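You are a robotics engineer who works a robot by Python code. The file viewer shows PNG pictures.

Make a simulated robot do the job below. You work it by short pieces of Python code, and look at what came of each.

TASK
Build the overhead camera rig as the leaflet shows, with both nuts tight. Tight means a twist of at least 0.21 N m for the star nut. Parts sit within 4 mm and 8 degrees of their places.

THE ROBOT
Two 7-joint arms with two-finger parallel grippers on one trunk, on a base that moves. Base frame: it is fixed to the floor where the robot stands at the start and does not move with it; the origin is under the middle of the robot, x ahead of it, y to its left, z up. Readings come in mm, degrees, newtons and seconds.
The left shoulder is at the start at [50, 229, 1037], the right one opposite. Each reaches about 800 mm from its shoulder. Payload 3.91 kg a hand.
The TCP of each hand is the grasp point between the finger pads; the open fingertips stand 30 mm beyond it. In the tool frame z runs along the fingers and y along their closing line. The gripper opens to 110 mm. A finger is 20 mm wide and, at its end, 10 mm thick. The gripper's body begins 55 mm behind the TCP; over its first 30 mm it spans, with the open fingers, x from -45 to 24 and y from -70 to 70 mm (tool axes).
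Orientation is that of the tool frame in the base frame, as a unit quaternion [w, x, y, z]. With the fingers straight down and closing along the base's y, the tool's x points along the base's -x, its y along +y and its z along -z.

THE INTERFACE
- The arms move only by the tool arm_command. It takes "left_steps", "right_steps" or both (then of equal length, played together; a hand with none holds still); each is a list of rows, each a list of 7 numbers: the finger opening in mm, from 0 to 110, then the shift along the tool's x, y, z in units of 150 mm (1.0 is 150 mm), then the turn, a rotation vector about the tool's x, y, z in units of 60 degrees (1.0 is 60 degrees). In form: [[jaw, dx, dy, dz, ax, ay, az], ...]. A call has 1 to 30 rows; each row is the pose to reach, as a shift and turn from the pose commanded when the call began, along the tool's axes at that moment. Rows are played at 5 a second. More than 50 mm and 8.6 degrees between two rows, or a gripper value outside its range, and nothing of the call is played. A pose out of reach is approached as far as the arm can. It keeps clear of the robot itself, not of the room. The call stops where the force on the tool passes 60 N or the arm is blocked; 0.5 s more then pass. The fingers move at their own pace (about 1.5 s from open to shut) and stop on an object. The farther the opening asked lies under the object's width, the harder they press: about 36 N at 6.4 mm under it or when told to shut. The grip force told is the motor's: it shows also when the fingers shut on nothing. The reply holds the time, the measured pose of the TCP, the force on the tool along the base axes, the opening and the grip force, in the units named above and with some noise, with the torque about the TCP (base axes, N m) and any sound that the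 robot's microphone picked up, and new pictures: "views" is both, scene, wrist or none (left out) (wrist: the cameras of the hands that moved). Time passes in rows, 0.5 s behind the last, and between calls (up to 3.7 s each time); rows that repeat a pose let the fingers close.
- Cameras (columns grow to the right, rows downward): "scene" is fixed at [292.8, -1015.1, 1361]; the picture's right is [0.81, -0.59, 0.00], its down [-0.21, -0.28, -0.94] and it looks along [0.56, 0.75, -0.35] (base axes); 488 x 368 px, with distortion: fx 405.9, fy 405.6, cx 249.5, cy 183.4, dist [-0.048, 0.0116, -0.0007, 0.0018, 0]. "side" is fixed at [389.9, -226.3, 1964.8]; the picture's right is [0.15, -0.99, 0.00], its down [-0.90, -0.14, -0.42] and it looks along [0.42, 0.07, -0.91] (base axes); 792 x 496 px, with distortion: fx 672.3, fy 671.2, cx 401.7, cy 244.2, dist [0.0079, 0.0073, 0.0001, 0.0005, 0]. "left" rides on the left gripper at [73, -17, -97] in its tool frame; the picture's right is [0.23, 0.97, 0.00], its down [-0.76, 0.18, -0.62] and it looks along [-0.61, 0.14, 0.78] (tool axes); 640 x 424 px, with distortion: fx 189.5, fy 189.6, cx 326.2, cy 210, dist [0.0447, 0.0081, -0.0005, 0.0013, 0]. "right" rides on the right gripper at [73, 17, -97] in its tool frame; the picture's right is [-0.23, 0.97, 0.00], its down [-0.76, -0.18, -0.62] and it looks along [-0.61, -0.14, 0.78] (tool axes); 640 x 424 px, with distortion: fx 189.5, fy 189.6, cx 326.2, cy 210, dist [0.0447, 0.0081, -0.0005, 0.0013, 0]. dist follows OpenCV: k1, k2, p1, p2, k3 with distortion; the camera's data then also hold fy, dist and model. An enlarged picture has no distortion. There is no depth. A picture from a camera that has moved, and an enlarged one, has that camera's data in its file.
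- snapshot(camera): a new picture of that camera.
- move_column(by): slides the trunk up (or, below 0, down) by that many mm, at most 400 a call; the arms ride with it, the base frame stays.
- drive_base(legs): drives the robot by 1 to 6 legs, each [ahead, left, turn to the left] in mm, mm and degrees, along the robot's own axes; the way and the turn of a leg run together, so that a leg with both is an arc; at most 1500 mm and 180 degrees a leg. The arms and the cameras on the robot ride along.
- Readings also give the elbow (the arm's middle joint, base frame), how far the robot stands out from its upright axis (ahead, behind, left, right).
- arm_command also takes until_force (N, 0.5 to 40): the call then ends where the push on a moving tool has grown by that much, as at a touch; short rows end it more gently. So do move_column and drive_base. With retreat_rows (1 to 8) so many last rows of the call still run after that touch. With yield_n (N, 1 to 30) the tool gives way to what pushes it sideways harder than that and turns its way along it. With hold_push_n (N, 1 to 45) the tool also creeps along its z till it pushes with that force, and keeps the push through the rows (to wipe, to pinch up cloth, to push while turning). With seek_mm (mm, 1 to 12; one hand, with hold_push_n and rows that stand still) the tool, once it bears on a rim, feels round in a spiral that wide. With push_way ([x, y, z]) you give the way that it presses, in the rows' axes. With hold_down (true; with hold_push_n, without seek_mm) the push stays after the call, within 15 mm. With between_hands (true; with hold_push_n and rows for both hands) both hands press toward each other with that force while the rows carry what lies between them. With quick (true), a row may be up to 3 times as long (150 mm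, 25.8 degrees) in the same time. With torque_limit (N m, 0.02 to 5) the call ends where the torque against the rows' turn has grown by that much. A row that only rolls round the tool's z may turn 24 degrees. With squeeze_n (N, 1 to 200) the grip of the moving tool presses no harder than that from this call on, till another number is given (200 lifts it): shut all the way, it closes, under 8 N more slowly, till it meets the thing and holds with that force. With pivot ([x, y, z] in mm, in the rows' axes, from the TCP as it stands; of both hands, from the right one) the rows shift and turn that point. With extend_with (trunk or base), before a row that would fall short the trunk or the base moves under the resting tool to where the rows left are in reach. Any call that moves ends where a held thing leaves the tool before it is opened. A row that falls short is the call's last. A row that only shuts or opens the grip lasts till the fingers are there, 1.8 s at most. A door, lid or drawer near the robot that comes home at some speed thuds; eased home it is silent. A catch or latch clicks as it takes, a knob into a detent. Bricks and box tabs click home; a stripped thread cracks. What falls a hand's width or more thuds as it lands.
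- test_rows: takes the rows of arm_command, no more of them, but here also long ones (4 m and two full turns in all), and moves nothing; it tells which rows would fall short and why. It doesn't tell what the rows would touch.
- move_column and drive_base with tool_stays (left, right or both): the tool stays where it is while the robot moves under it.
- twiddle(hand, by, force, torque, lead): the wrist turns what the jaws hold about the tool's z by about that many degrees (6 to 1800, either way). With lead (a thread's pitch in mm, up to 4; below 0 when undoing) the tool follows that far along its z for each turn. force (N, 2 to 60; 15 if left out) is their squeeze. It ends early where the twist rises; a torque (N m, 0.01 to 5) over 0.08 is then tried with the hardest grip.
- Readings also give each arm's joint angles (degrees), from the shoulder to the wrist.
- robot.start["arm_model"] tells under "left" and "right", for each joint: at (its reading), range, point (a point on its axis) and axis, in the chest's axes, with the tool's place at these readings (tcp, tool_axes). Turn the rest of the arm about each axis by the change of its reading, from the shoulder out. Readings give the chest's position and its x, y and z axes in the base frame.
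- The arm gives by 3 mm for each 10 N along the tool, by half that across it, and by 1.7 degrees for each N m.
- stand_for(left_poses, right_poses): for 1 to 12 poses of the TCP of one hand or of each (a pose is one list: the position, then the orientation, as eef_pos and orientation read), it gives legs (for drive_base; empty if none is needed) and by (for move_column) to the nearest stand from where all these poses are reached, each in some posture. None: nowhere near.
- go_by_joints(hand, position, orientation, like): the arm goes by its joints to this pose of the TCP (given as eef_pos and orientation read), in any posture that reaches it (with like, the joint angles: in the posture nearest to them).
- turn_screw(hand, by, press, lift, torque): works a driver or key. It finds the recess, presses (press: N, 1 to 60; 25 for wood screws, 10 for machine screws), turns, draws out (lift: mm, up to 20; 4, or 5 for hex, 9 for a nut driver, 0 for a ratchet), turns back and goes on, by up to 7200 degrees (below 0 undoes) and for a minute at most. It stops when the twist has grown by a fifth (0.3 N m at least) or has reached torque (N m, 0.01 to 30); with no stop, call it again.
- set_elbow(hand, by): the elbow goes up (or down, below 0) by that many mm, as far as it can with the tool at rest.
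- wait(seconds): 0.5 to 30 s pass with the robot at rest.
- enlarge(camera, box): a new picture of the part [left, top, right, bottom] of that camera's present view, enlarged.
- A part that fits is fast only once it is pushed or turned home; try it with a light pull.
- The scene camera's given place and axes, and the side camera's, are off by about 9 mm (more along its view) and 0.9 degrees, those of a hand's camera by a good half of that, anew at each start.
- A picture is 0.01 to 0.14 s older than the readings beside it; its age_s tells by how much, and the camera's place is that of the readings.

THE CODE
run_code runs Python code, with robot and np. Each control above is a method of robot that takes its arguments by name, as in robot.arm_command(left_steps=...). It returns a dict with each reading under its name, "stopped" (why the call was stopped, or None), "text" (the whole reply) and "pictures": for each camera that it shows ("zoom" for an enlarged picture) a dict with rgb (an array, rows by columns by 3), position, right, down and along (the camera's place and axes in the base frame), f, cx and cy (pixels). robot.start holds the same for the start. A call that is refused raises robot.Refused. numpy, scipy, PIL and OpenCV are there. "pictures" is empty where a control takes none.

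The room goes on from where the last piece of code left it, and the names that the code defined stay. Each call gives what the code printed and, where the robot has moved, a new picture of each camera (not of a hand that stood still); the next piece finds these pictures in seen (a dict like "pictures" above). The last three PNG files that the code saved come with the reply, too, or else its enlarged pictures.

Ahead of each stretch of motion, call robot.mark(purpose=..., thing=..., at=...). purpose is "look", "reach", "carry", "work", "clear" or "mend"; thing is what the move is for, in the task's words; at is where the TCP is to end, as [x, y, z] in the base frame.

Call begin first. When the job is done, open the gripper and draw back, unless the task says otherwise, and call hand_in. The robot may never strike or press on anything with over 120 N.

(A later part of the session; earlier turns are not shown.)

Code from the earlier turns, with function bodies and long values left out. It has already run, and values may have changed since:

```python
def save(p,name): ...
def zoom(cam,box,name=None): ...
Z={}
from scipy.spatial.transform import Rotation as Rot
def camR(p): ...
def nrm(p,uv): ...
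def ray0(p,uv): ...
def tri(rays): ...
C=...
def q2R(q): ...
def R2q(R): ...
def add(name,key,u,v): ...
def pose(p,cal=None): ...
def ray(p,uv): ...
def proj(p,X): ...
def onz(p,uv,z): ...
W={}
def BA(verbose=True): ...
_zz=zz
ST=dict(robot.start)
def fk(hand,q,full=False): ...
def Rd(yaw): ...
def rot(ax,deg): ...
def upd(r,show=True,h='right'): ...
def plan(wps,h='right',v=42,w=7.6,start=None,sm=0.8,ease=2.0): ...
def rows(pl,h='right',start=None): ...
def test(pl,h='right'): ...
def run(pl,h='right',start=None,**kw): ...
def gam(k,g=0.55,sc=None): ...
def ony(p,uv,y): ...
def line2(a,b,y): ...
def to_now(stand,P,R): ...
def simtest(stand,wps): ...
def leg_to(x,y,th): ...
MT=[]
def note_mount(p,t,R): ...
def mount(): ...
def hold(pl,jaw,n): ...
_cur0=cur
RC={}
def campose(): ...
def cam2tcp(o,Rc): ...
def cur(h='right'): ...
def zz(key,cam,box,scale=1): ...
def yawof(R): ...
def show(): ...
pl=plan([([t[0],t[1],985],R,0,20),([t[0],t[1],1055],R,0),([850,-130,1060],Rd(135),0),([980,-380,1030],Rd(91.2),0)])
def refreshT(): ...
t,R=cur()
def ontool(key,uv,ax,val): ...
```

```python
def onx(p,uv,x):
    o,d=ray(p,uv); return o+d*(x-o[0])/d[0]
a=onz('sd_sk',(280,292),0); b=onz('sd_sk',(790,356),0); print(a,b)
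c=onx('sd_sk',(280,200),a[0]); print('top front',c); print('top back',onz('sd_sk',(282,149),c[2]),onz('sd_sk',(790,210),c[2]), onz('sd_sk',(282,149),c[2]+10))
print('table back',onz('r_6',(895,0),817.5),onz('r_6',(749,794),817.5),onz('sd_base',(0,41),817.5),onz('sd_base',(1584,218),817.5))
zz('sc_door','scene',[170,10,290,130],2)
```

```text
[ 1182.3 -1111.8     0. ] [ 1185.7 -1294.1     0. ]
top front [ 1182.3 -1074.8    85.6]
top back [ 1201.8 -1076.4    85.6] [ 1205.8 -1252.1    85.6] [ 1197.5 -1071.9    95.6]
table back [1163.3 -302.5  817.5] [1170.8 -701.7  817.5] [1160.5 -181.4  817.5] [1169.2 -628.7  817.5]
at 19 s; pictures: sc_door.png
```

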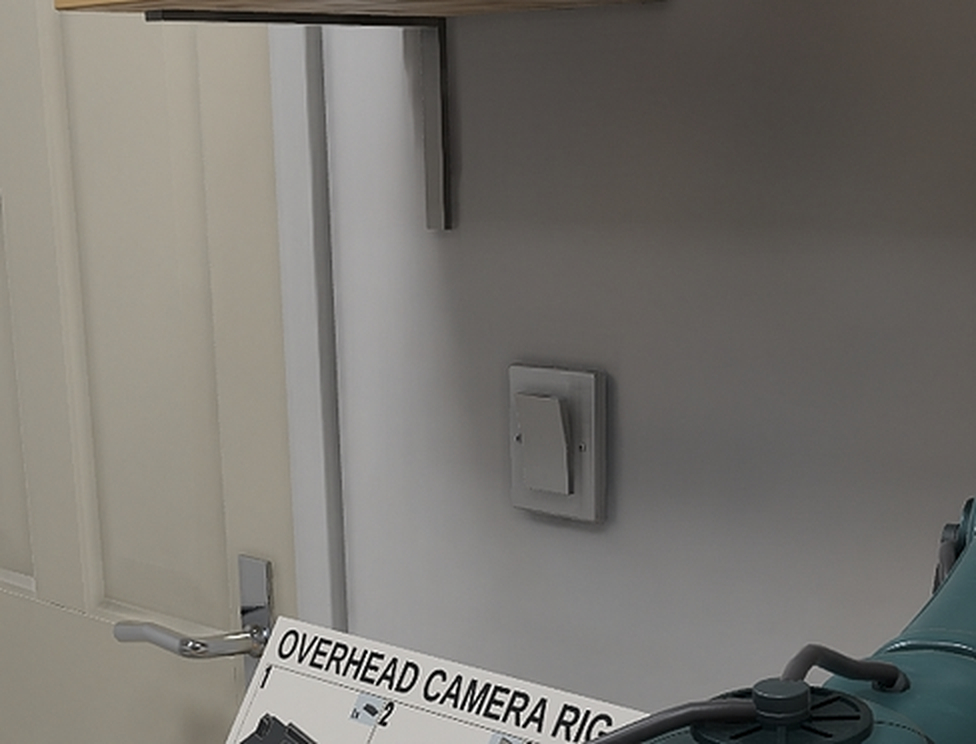

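```python
def line2z(a,b,z):
    ns=[];ds=[]
    for k,p,q in (a,b):
        o,d1=ray(k,p);_,d2=ray(k,q); n=np.cross(d1,d2); ns.append(n); ds.append(n@o)
    return np.linalg.solve(np.array(ns+[[0,0,1]]),np.array(ds+[z]))
print('door frame at wall',line2z(('sd_door',(326,0),(478,262)),('sc_door',(323,30),(347,630)),1000))
L=leg_to(300,-387,ST['robot x, y, heading'][2]); print(L)
r=upd(robot.drive_base(legs=[L])); show()
```

```text
door frame at wall [1164.1  437.9 1000. ]
[-31.898798586011036, -67.11308850566408, 0.0]
time_s: 21.9 | right_eef_pos: [1004.2, -396.2, 1027.2] | right_orientation: [0.001, 0.699, 0.715, 0.0] | right_ft_force: [0.6, 0.7, 0.9] | right_wrist_torque: [0.01, -0.01, -0.01] | right_finger_gap: 3.9 | right_finger_force: 36.2 | right_joint angles: [86.7, 120.6, -78.8, 74.2, -90.8, 98.6, -58.0] | right_elbow: [744.0, -543.5, 1172.3] | trunk travel left (down, up): [-381.0, 122.0] | robot x, y, heading: [261.3, -363.1, 79.6] | stands out: [479.0, 295.0, 495.0, 794.0] | chest position: [265.4, -362.7, 1161.1] | stops so far: 1 | stopped in leg 1: the robot was blocked (the scanner: something stands in the base's way); the commanded pose is now the measured one
STOPPED: stopped in leg 1: the robot was blocked (the scanner: something stands in the base's way); the commanded pose is now the measured one
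TCP [1003.5 -396.6 1027.1] yaw 91.30 z [-0.001, -0.001, -1.0] gap 3.9
at 22 s; pictures: scene, right, left, side
```

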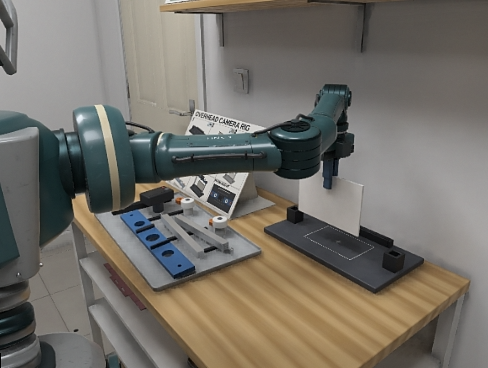

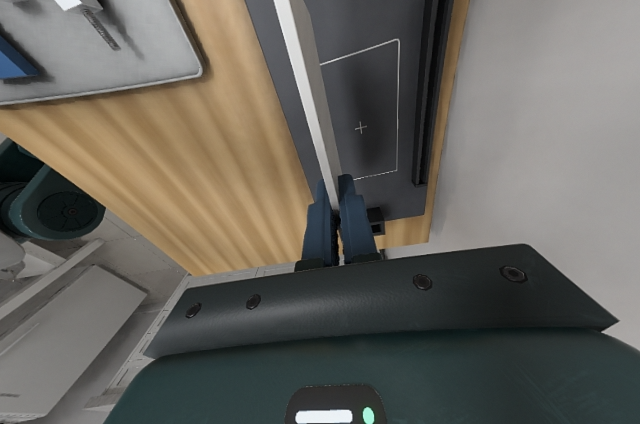

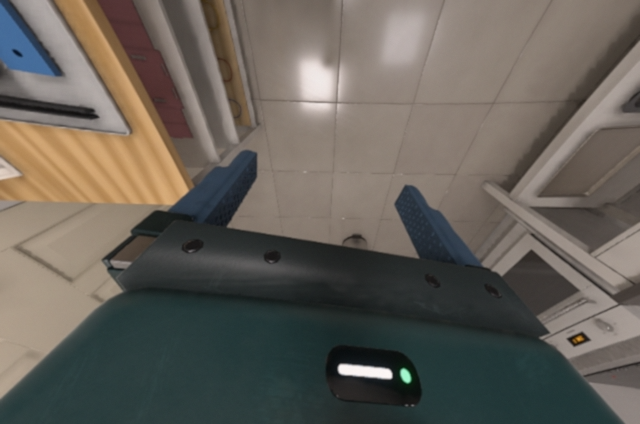

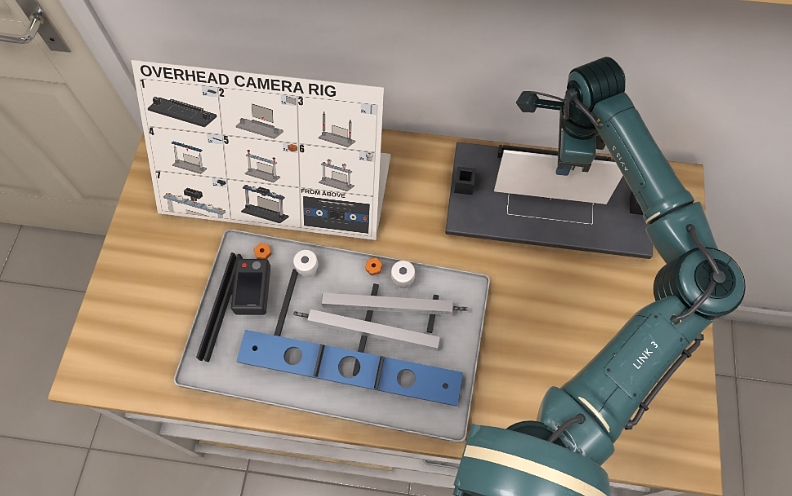

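```python
zz('r_7a','right',[405,40,465,80],2); gam('r_7a',.5)
zz('r_7','right',[300,0,520,260],2); gam('r_7',.7)
zz('sd_7','side',[494,140,534,165],1); gam('sd_7',.5)
def shoulder():
    return np.array(ST['chest position'])+np.array(ST['chest axes']).T@np.array([50,-229,0])
P,RR,pts,axs=fk('right',ST['right_joint angles'],True); CA=np.array(ST['chest axes']).T
print(shoulder(),np.array(ST['chest position'])+CA@P,cur()[0])
```

```text
[ 499.7 -355.1 1161.1] [1005.4 -398.  1027.2] [1003.5 -396.6 1027.1]
at 22 s; pictures: r_7a.png, r_7.png, sd_7.png
```

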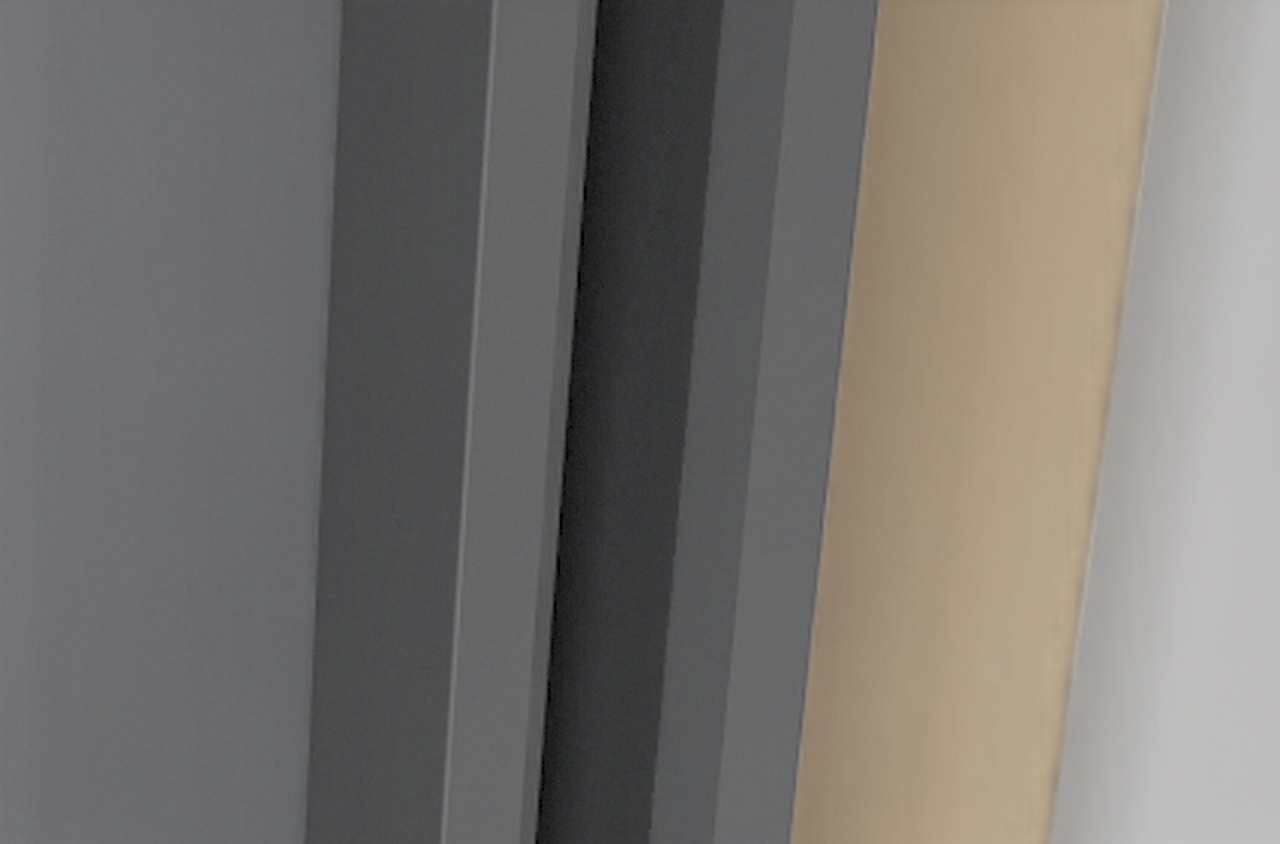

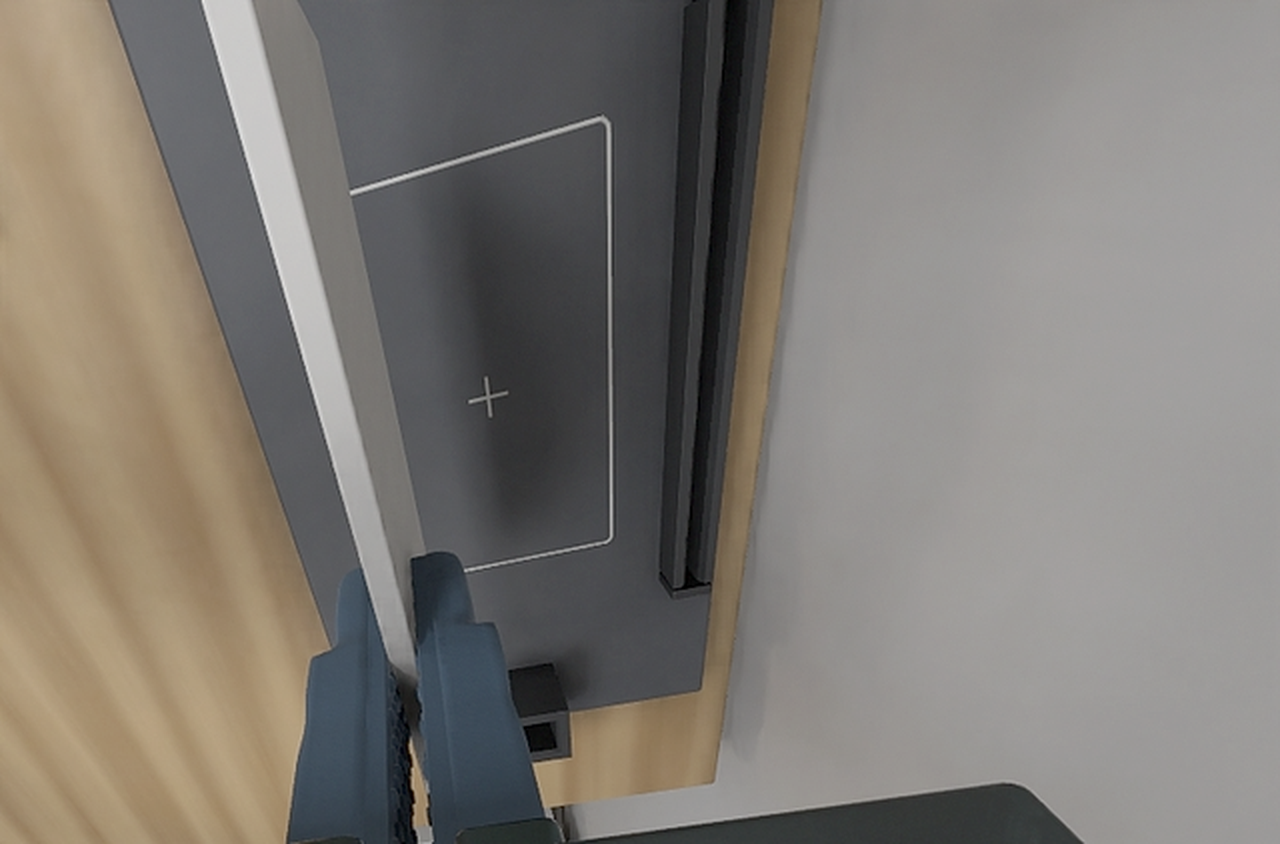

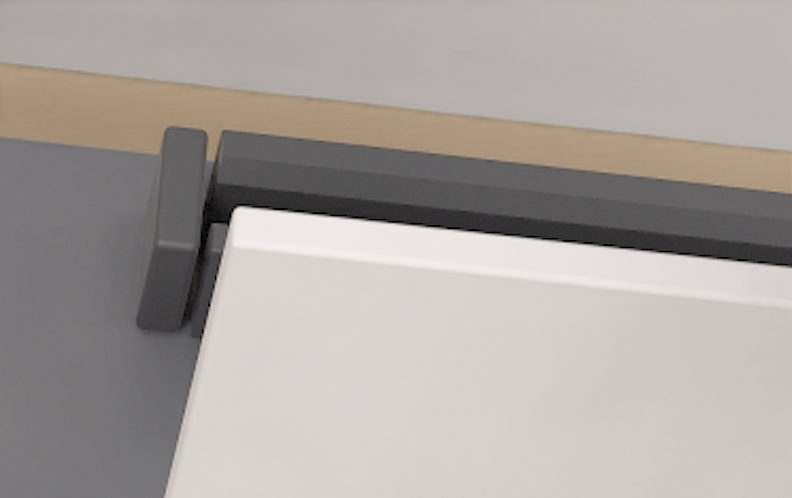

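```python
zt=W['wFL'][2]
print([round(onz('r_7a',(u,422),zt-dz)[0],2) for u,dz in [(468,0),(549,0),(566,2),(686,2),(754,0),(835,0)]], onz('r_7a',(468,422),zt))
for n,u,v in [('cross',488.5,397),('rFL',608,117),('rFR',611,541)]:
    print(n,proj('r_7',W[n])[0]-[u,v]); add(n,'r_7',u,v)
BA(False)
slot=(W['wFL']+W['wNL']+W['wFR']+W['wNR'])/4; d=W['wFL']+W['wNL']-W['wFR']-W['wNR']; syaw=np.degrees(np.arctan2(d[1],d[0])); print(slot,syaw)
print([ontool('r_7',uv,2,-3) for uv in [(202,0),(255,0)]],[ontool('sd_7',uv,2,-3) for uv in [(234,206),(229,247)]])
pb=np.array([1.3,0.3,126.3])  # panel's bottom middle in the tool frame
def panel_pose(zb,tilt,dx=0,dy=0):
    R=Rd(syaw); ax=R[:,0]; R=rot(ax,-tilt)@R
    B=np.array([slot[0]+dx,slot[1]+dy,847.]); B=B+R[:,2]*(zb-847)/R[2,2]
    return B-R@pb,R
for tilt in (2,2.5,3,3.5,4):
    P,R=panel_pose(838,tilt); wr=P-190*R[:,2]; print(tilt,P,R[:,2].round(3).tolist(),np.linalg.norm(wr-shoulder()))
    test(plan([panel_pose(868,tilt),panel_pose(838,tilt)]))
```

```text
[np.float64(1113.07), np.float64(1117.03), np.float64(1118.66), np.float64(1124.56), np.float64(1127.05), np.float64(1131.0)] [1113.1 -350.4  856.8]
cross [1.2 3.1]
rFL [2.4 2.1]
rFR [2.8 3.1]
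[1123.  -405.9  856.9] 91.09370221311642
[array([91.5, -2.2, -3. ]), array([90.3,  2.8, -3. ])] [array([101. ,   3.3,  -3. ]), array([101.2,  -1.8,  -3. ])]
2 [1118.7 -407.3  964.2] [0.035, 0.001, -0.999] 614.648307776365
6 rows: right hand would fall short: row 6 (row 6: the arm is stretched; short by 9.0 mm and 0.0 degrees; no clear posture reaches the last pose from here; it does with the base -71.0 mm ahead and -71.0 to the left; it does with the tool turned by [0.0, -15.0, 0.0] degrees about the base axes; with extend_with the robot looks for a place from which the rows are in reach)
2.5 [1117.7 -407.3  964.2] [0.044, 0.001, -0.999] 611.985049935087
6 rows: every row is in reach
3 [1116.6 -407.3  964.1] [0.052, 0.001, -0.999] 609.3233662273387
6 rows: every row is in reach
3.5 [1115.6 -407.3  964. ] [0.061, 0.001, -0.998] 606.6634990740707
6 rows: every row is in reach
4 [1114.6 -407.4  964. ] [0.07, 0.001, -0.998] 604.0056940109499
6 rows: every row is in reach
at 22 s; pictures: scene, side
```

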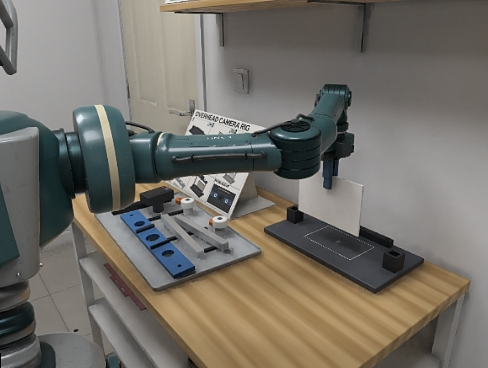

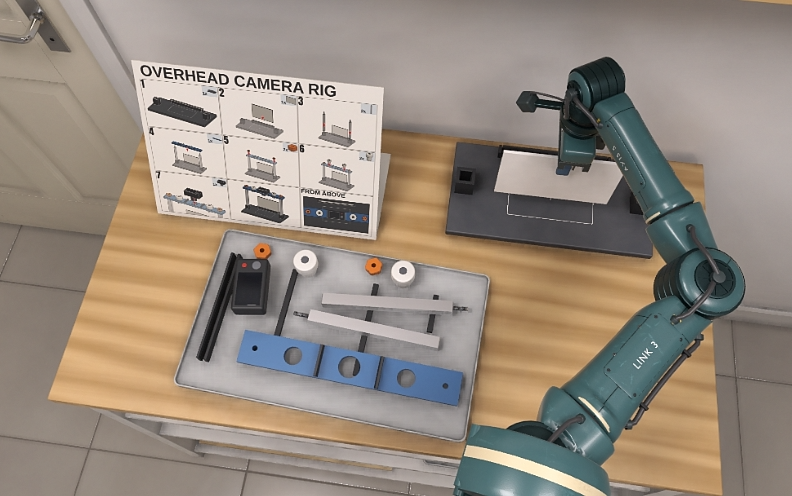

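```python
robot.mark(purpose='carry',thing='backdrop panel',at=[1115,-407,964])
P,R=panel_pose(866,4.0)
pl=plan([(P+[-15,0,22],R,0,32),(P,R,0,16)]); test(pl)
r=run(pl); show(); print(P)
zz('r_8','right',[260,0,420,200],2); gam('r_8',.6)
zz('sd_8','side',[490,110,620,180],2); gam('sd_8',.6)
zz('sc_8','scene',[320,200,400,261],2); gam('sc_8',.6)
```

```text
7 rows: every row is in reach
time_s: 23.9 | right_eef_pos: [1113.6, -406.5, 992.4] | right_orientation: [0.025, 0.699, 0.714, 0.025] | right_ft_force: [0.6, -0.4, -0.1] | right_wrist_torque: [0.03, 0.02, 0.02] | right_finger_gap: 3.9 | right_finger_force: 36.2 | right_joint angles: [81.1, 96.8, -76.7, 24.8, -94.2, 88.8, -83.6] | right_elbow: [798.7, -427.9, 1170.0] | right joints allow a turn about the tool's z of: [250.0, -90.0] | trunk travel left (down, up): [-381.0, 122.0] | robot x, y, heading: [261.3, -363.1, 79.6] | stands out: [479.0, 295.0, 495.0, 899.0] | chest position: [265.4, -362.7, 1161.1] | stops so far: 1
TCP [1114.4 -407.5  993.1] yaw 91.22 z [0.07, 0.0007, -0.9975] gap 3.9
[1112.6 -407.4  992. ]
at 24 s; pictures: scene, right, side, r_8.png, sd_8.png, sc_8.png
```

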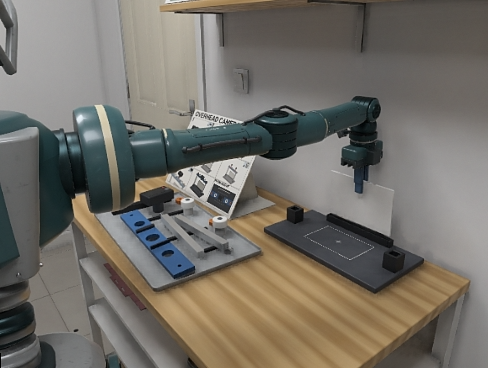

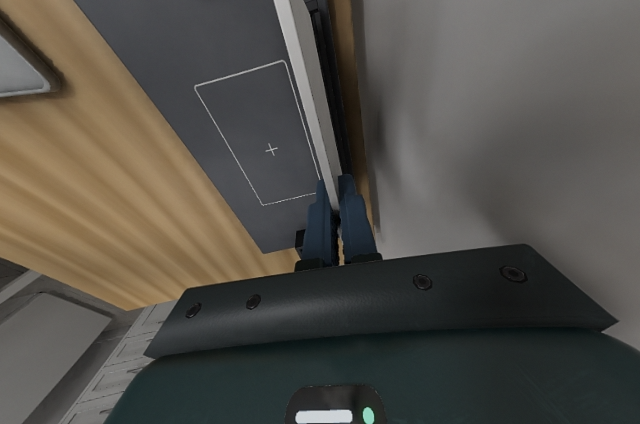

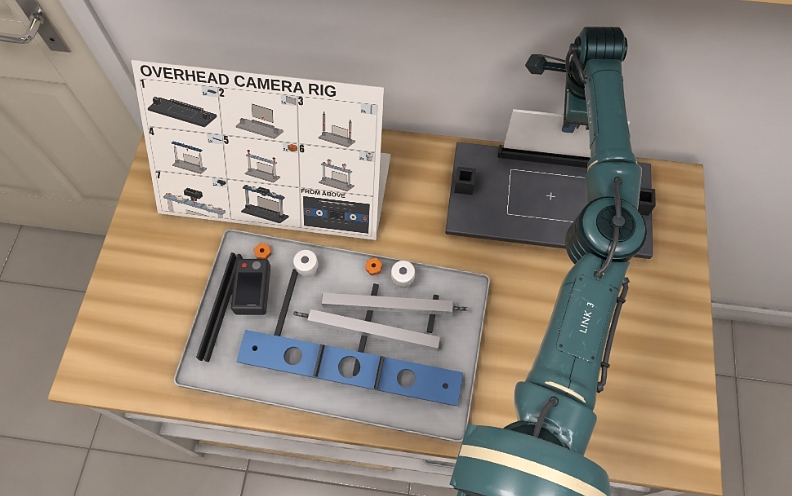

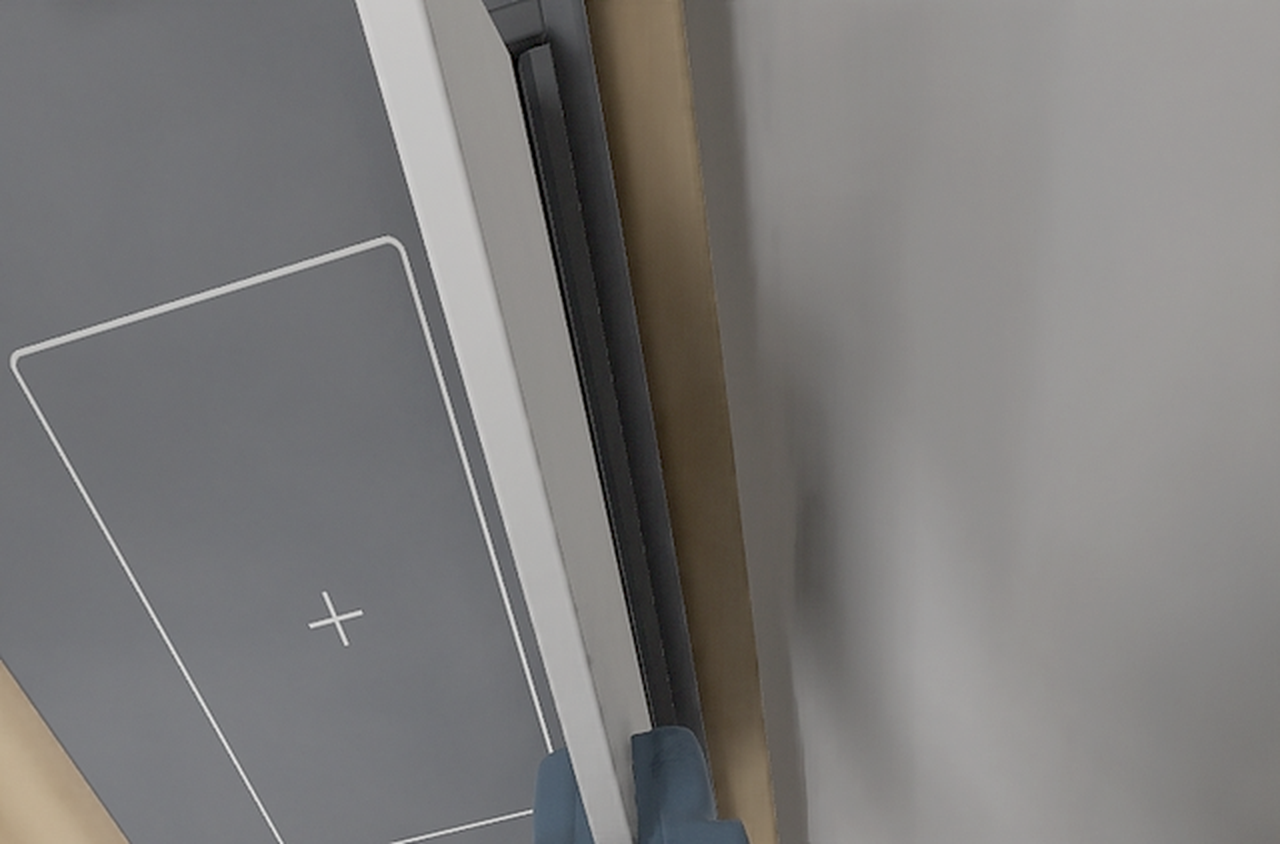

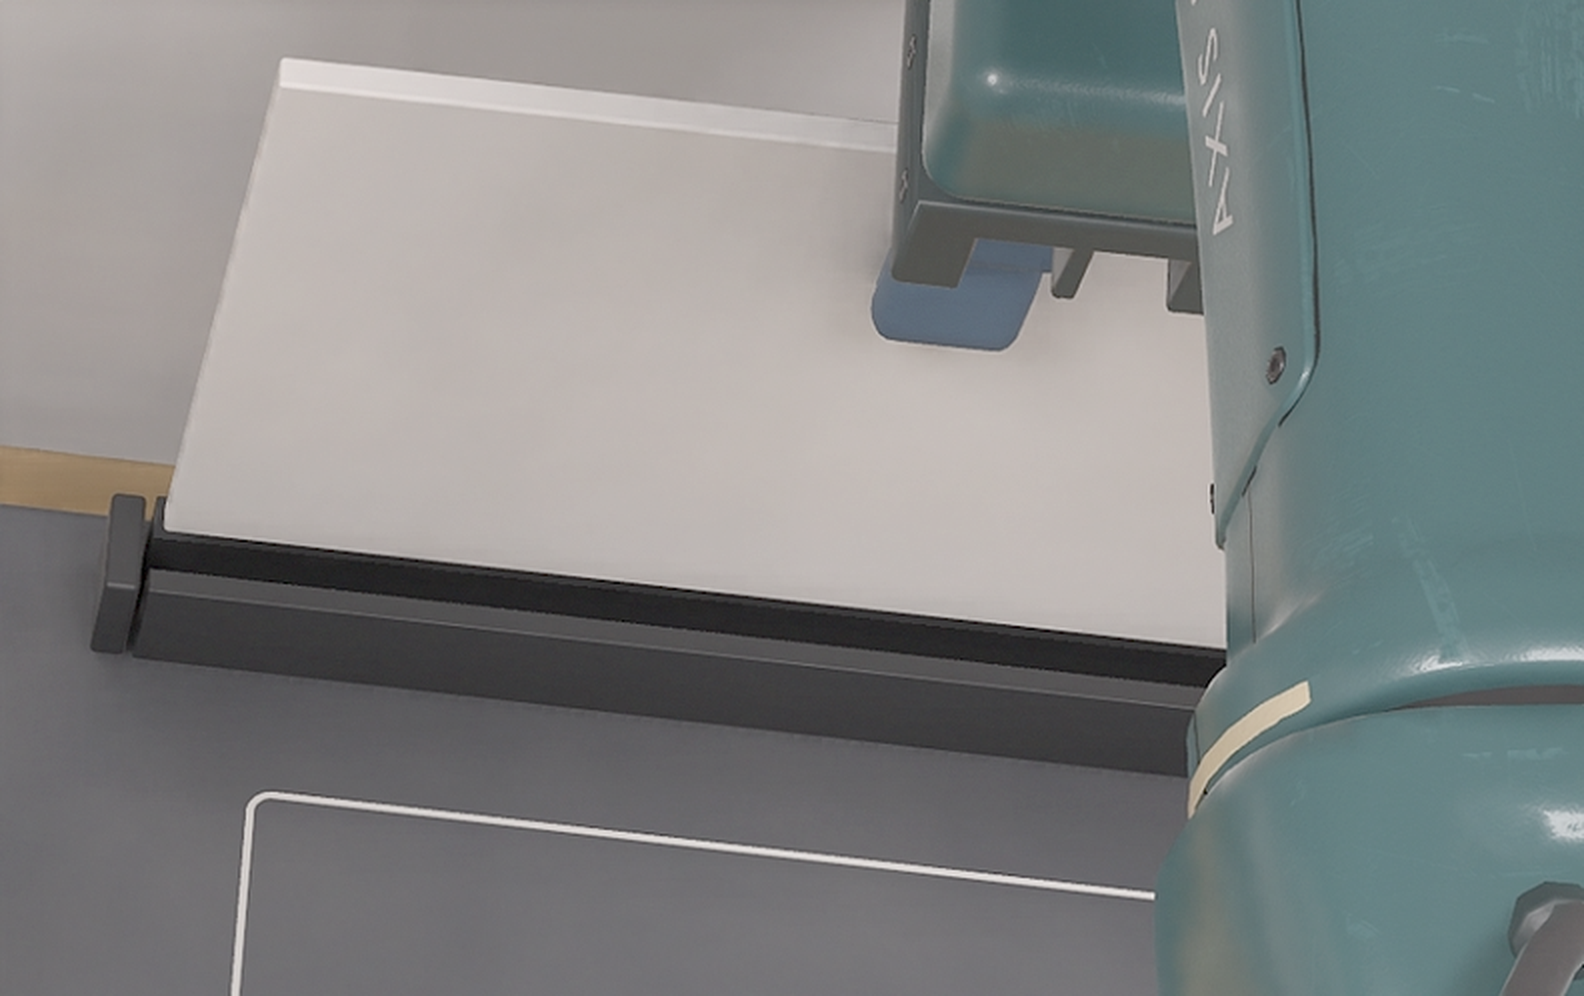

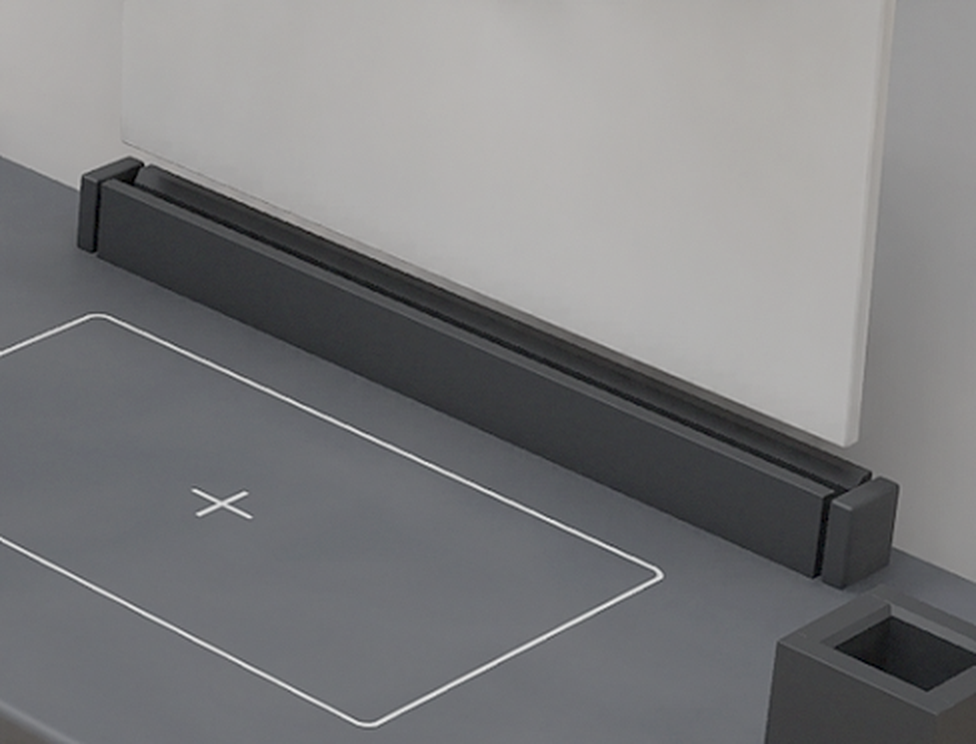

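```python
Xl,e=tri([ray('sd_8',(165,529)),ray('sc_8',(121,141))]); print(Xl,e)
print('right near/far',onz('sc_8',(846,447),Xl[2]),onz('sc_8',(859,441),Xl[2]+.3),'side',onz('sd_8',(1225,648),Xl[2]))
print('slot L',(W['wFL']+W['wNL'])/2,'R',(W['wFR']+W['wNR'])/2)
t,R=cur(); print('pred',t+R@(pb+[100,-2.5,0]))
print('hand: panel far face',onz('r_8',(511,55),Xl[2]),onz('r_8',(651,722),Xl[2]),'far wall outer',onz('r_8',(549,43),zt),onz('r_8',(672,720),zt),'cross',onz('r_8',(336,619),837.7),W['cross'])
```

```text
[1117.6 -306.9  866.8] [np.float64(0.046630783144166174), np.float64(0.0466307831443707)]
right near/far [1122.3 -505.8  866.8] [1126.2 -506.2  867.1] side [1120.8 -471.9  866.8]
slot L [1121.1 -306.   856.9] R [1125.  -505.7  856.9]
pred [1118.9 -306.2  866.9]
hand: panel far face [1123.9 -306.7  866.8] [1126.8 -447.6  866.8] far wall outer [1131.8 -305.5  856.8] [1133.5 -453.7  856.8] cross [1043.4 -407.5  837.7] [1042.1 -407.4  837.8]
at 24 s; pictures: none, as the robot has not moved
```

```python
t,R=cur()
P=t+np.array([1.4,0.3,-30.5])
pl=plan([(P,rot([0,0,1],-0.15)@R,0,4.5)],ease=1)
r=run(pl,until_force=10); show()
zz('sc_9','scene',[320,200,400,261],2); gam('sc_9',.6)
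zz('sd_9','side',[490,110,620,180],1); gam('sd_9',.6)
```

```text
time_s: 25.9 | right_eef_pos: [1114.9, -408.3, 964.4] | right_orientation: [0.026, 0.7, 0.714, 0.027] | right_ft_force: [1.6, 0.4, 5.7] | right_wrist_torque: [0.02, -0.09, 0.0] | right_finger_gap: 3.9 | right_finger_force: 36.0 | right_joint angles: [81.4, 96.1, -89.9, 23.6, -82.3, 83.2, -84.3] | right_elbow: [801.7, -424.7, 1163.2] | right joints allow a turn about the tool's z of: [250.0, -80.0] | trunk travel left (down, up): [-381.0, 122.0] | robot x, y, heading: [261.3, -363.1, 79.6] | stands out: [479.0, 295.0, 496.0, 900.0] | chest position: [263.1, -361.3, 1162.0] | stops so far: 1
TCP [1114.3 -407.4  964.4] yaw 91.13 z [0.0751, 0.0019, -0.9972] gap 3.9
at 26 s; pictures: scene, right, side, sc_9.png, sd_9.png
```

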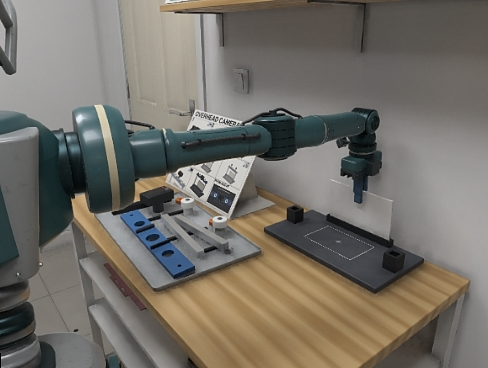

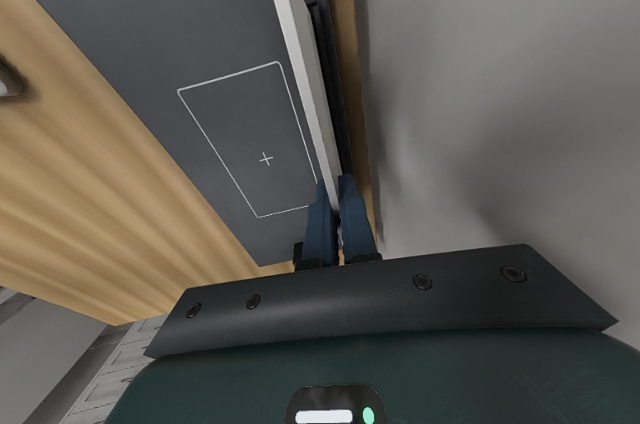

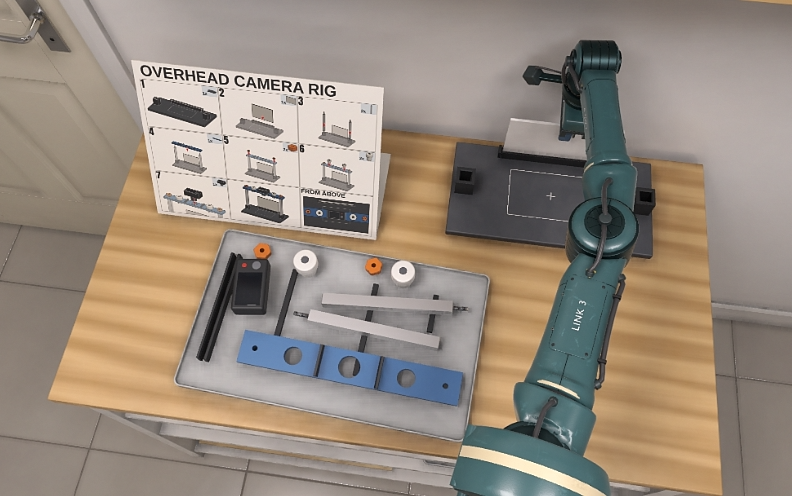

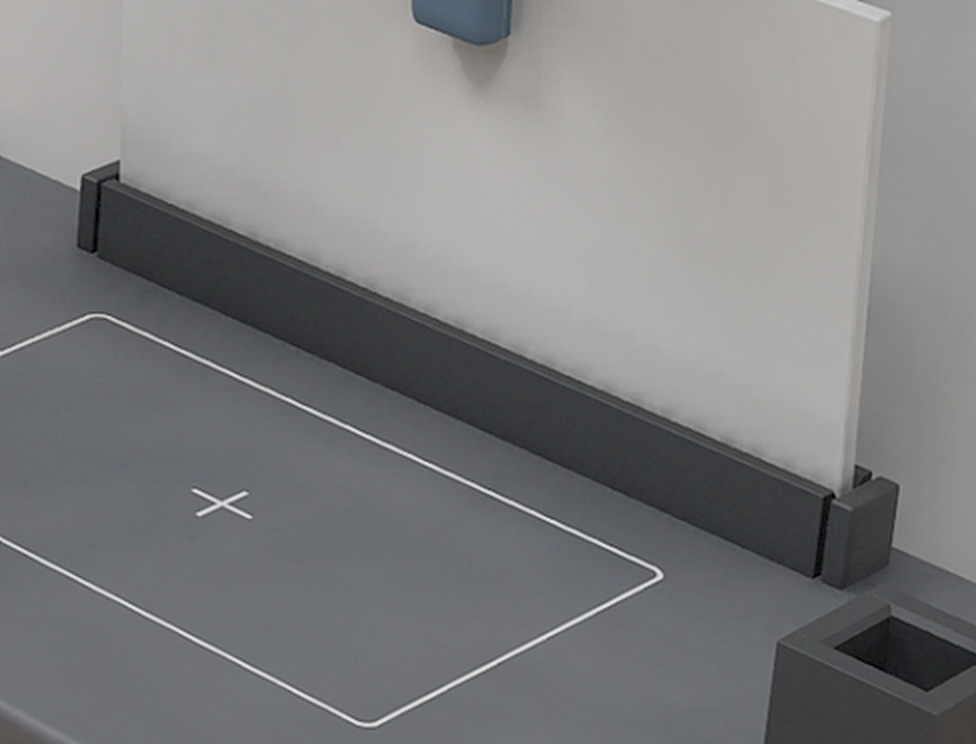

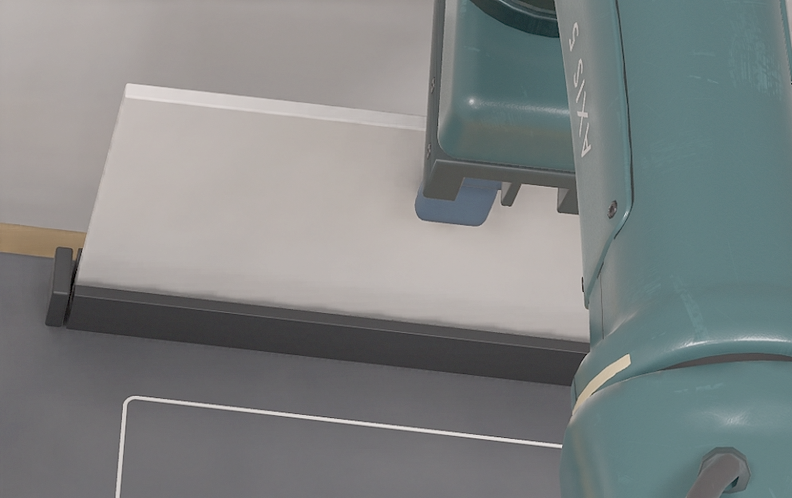

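```python
robot.mark(purpose='work',thing='backdrop panel',at=[1115,-407,964])
t,R=cur()
r=run([(t+[0.5,0,-1.5],R,0),(t+[1,0,-3],R,0)]); show()
```

```text
time_s: 26.7 | right_eef_pos: [1115.0, -406.4, 963.2] | right_orientation: [0.027, 0.7, 0.714, 0.026] | right_ft_force: [0.9, 2.3, 10.7] | right_wrist_torque: [-0.06, -0.03, -0.04] | right_finger_gap: 3.9 | right_finger_force: 36.4 | right_joint angles: [81.3, 95.3, -90.7, 21.9, -81.4, 83.1, -85.2] | right_elbow: [802.3, -420.7, 1165.9] | right joints allow a turn about the tool's z of: [250.0, -80.0] | trunk travel left (down, up): [-381.0, 122.0] | robot x, y, heading: [261.3, -363.1, 79.7] | stands out: [479.0, 295.0, 496.0, 901.0] | chest position: [263.2, -362.5, 1161.8] | stops so far: 1
TCP [1115.1 -408.7  962.8] yaw 91.19 z [0.0738, 0.0003, -0.9973] gap 3.9
at 27 s; pictures: scene, side
```

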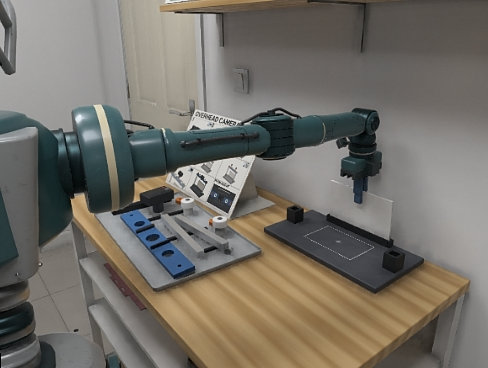

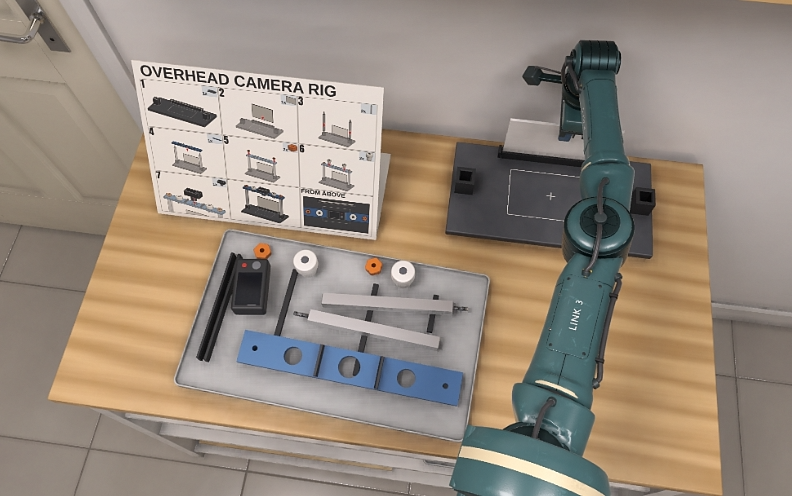

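```python
def cur(h='right'):
    if h!='right': return _cur0(h)
    a,Ra=cam2tcp(*campose()); b,Rb=_cur0(); return (a+b)/2,Rot.from_matrix([Ra,Rb]).mean().as_matrix()
def refreshT(): pass
def zz(key,cam,box,scale=1):
    z=_zz(key,cam,box,scale); z['cam']=cam
    z['T']={h:cur(h) for h in('left','right')}; z['gap']={h:ST[h+'_finger_gap'] for h in('left','right')}
    if cam=='right':
        t,R=z['T']['right']; mp,mR=mount(); z['dp']=t+R@mp-np.array(z['position']); z['_R']=R@mR
    return z
print(mount()[0],np.std([m[0] for m in MT],0),len(MT))
for k in W:
    if k[0] in 'ps' and k[:3]!='pan': print(k,W[k])
print('rail',[onz('sd_tr',uv,831.3) for uv in [(707,279),(743,281),(683,371),(716,373),(648,525),(682,532)]])
def unit(v): return np.array(v)/np.linalg.norm(v)
def post_frame(foot_top,stud_top):
    a=unit(stud_top-foot_top); up=unit(np.array([0,0,1])-a*a[2]); return foot_top-10*up,a,up
fF,aF,uF=post_frame((W['pF_FL']+W['pF_NL'])/2,(W['pF_FR']+W['pF_NR'])/2)
fN,aN,uN=post_frame((W['pN_FR']+W['pN_NR'])/2,(W['pN_FL']+W['pN_NL'])/2)
print(fF,aF.round(3).tolist(),fN,aN.round(3).tolist())
def post_grasp(f,a,u,s,al,camfoot,dep=17):
    c,sn=np.cos(np.radians(al)),np.sin(np.radians(al)); z=-c*u-sn*a; x=(-c*a+sn*u)*(1 if camfoot else -1)
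    R=np.c_[x,np.cross(z,x),z]; return f+a*s-dep*z,R
sR=np.mean([W['sR_'+k] for k in ('FL','FR','NL','NR')],0); sL=np.mean([W['sL_'+k] for k in ('FL','FR','NL','NR')],0); ey=unit((sL-sR)*[1,1,0]); ex=np.cross(ey,[0,0,1]); ez=np.array([0,0,1.])
print(sL,sR,np.linalg.norm(sL-sR),np.degrees(np.arctan2(ey[1],ey[0])))
Pg,Rg=post_grasp(fF,aF,uF,78,33,True); print(Pg,[Pg+Rg@[x,0,30] for x in (-10,10)])
Pi,Ri=post_grasp(np.r_[sR[:2],838],ez,ey,78,33,True); print(Pi,Ri.round(2))
t,R=cur()
test(plan([(t-50*R[:,2]+[-2,0,0],R,24),([950,-260,1020],Rd(94)),(Pg-60*Rg[:,2],Rg,30),(Pg,Rg),(Pg+[0,0,110],Rg),(Pi+[-60,0,90],Ri),(Pi+[0,0,50],Ri),(Pi,Ri)]))
```

```text
[ 72.3  17.2 -98.4] [1.1 0.6 0.5] 12
sL_FL [1055.8 -224.8  877.5]
sL_FR [1056.8 -259.4  877.5]
sL_NL [1021.8 -225.6  877.5]
sL_NR [1022.7 -260.   877.5]
sR_FL [1061.8 -554.4  877.5]
sR_FR [1062.5 -589.   877.5]
sR_NL [1027.7 -555.2  877.3]
sR_NR [1028.4 -589.4  877.5]
sL_bNL [1021.8 -225.6  837.7]
sL_bNR [1022.6 -260.   837.8]
sR_bNL [1027.7 -555.3  837.8]
sR_bNR [1028.5 -589.4  837.8]
pF_FL [779.3 -22.2 851.4]
pF_NL [760.3 -24.1 851.4]
pF_FR [ 799.4 -249.3  851.5]
pF_NR [ 780.2 -250.8  851.4]
pN_FL [744.3  -7.8 858. ]
pN_NL [724.9  -7.1 857.2]
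pN_FR [ 733.6 -234.6  843.8]
pN_NR [ 714.2 -234.4  843.7]
p6L [ 976.2 -279.6  901.7]
p6R [ 980.1 -479.   901.9]
rail [array([ 794.8, -104.6,  831.3]), array([ 795.8, -115. ,  831.3]), array([ 766.1, -102.6,  831.3]), array([ 766.9, -112.1,  831.3]), array([ 719.3, -100.9,  831.3]), array([ 718.8, -110.7,  831.3])]
[769.8 -23.2 841.4] [0.088, -0.996, 0.0] [ 723.9 -233.9  833.8] [0.047, 0.997, 0.061]
[1039.3 -242.4  877.5] [1045.1 -572.   877.5] 329.5946617580643 91.01068664740502
[ 777.5 -110.1  855.7] [array([ 776.8, -102.2,  825.1]), array([775.3, -85.5, 836. ])]
[1044.8 -557.7  925.3] [[-0.   1.   0. ]
 [ 0.5  0.  -0.8]
 [-0.8  0.  -0.5]]
30 rows: every row is in reach
at 27 s; pictures: scene, side
```

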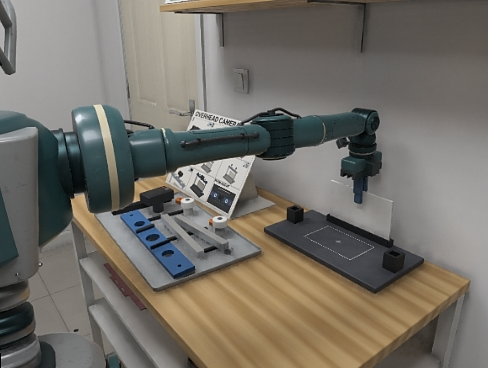

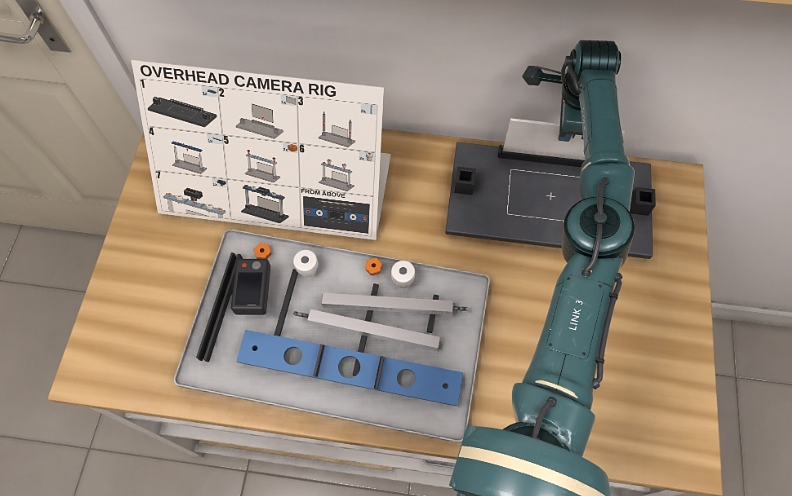

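```python
Pg,Rg=post_grasp(fF,aF,uF,70,33,True,18)
t,R=cur()
robot.mark(purpose='clear',thing='backdrop panel',at=(t-50*R[:,2]).tolist())
r=run([(t,R,22)])
robot.mark(purpose='reach',thing='post for the right socket',at=Pg.tolist())
t,R=cur()
pl=plan([(t-45*R[:,2]+[-1,0,0],R,22,30),(t-65*R[:,2]+[-12,0,0],R,22),([900,-230,1000],Rd(94),28),(Pg-85*Rg[:,2],Rg,30),(Pg-45*Rg[:,2],Rg,30,25)])
if test(pl).startswith('every'): r=run(pl); show(); print(Pg-45*Rg[:,2])
zz('r_10','right',[130,20,530,284],2)
zz('sc_10','scene',[310,160,410,260],2)
```

```text
time_s: 28.1 | right_eef_pos: [1115.4, -406.3, 963.3] | right_orientation: [0.025, 0.7, 0.713, 0.025] | right_ft_force: [1.1, 0.4, -0.2] | right_mean force: [0.0, 0.27, 0.28] | right_wrist_torque: [0.0, 0.01, -0.04] | right_finger_gap: 22.2 | right_finger_force: 0.0 | right_joint angles: [81.2, 95.5, -89.9, 22.4, -82.2, 83.4, -84.8] | right_elbow: [802.1, -420.1, 1161.8] | right joints allow a turn about the tool's z of: [250.0, -80.0] | trunk travel left (down, up): [-381.0, 122.0] | robot x, y, heading: [261.3, -363.1, 79.6] | stands out: [479.0, 295.0, 495.0, 901.0] | chest position: [262.8, -362.0, 1161.0] | stops so far: 1
17 rows: every row is in reach
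time_s: 31.9 | right_eef_pos: [781.5, -127.3, 888.4] | right_orientation: [-0.209, 0.649, 0.705, 0.193] | right_ft_force: [-0.2, 0.2, -0.7] | right_wrist_torque: [0.01, -0.02, -0.02] | right_finger_gap: 27.8 | right_finger_force: 0.0 | right_joint angles: [87.2, 112.7, -111.2, 120.8, -96.8, 36.3, -8.4] | right_elbow: [767.2, -508.6, 1159.8] | right joints allow a turn about the tool's z of: [180.0, -160.0] | trunk travel left (down, up): [-381.0, 122.0] | robot x, y, heading: [261.3, -363.2, 79.6] | stands out: [479.0, 295.0, 495.0, 579.0] | chest position: [262.7, -362.1, 1160.8] | stops so far: 1
TCP [ 781.2 -126.1  888.4] yaw 94.81 z [-0.0457, 0.5449, -0.8372] gap 27.8
[ 779.  -127.1  894.3]
at 32 s; pictures: scene, right, side, r_10.png, sc_10.png
```

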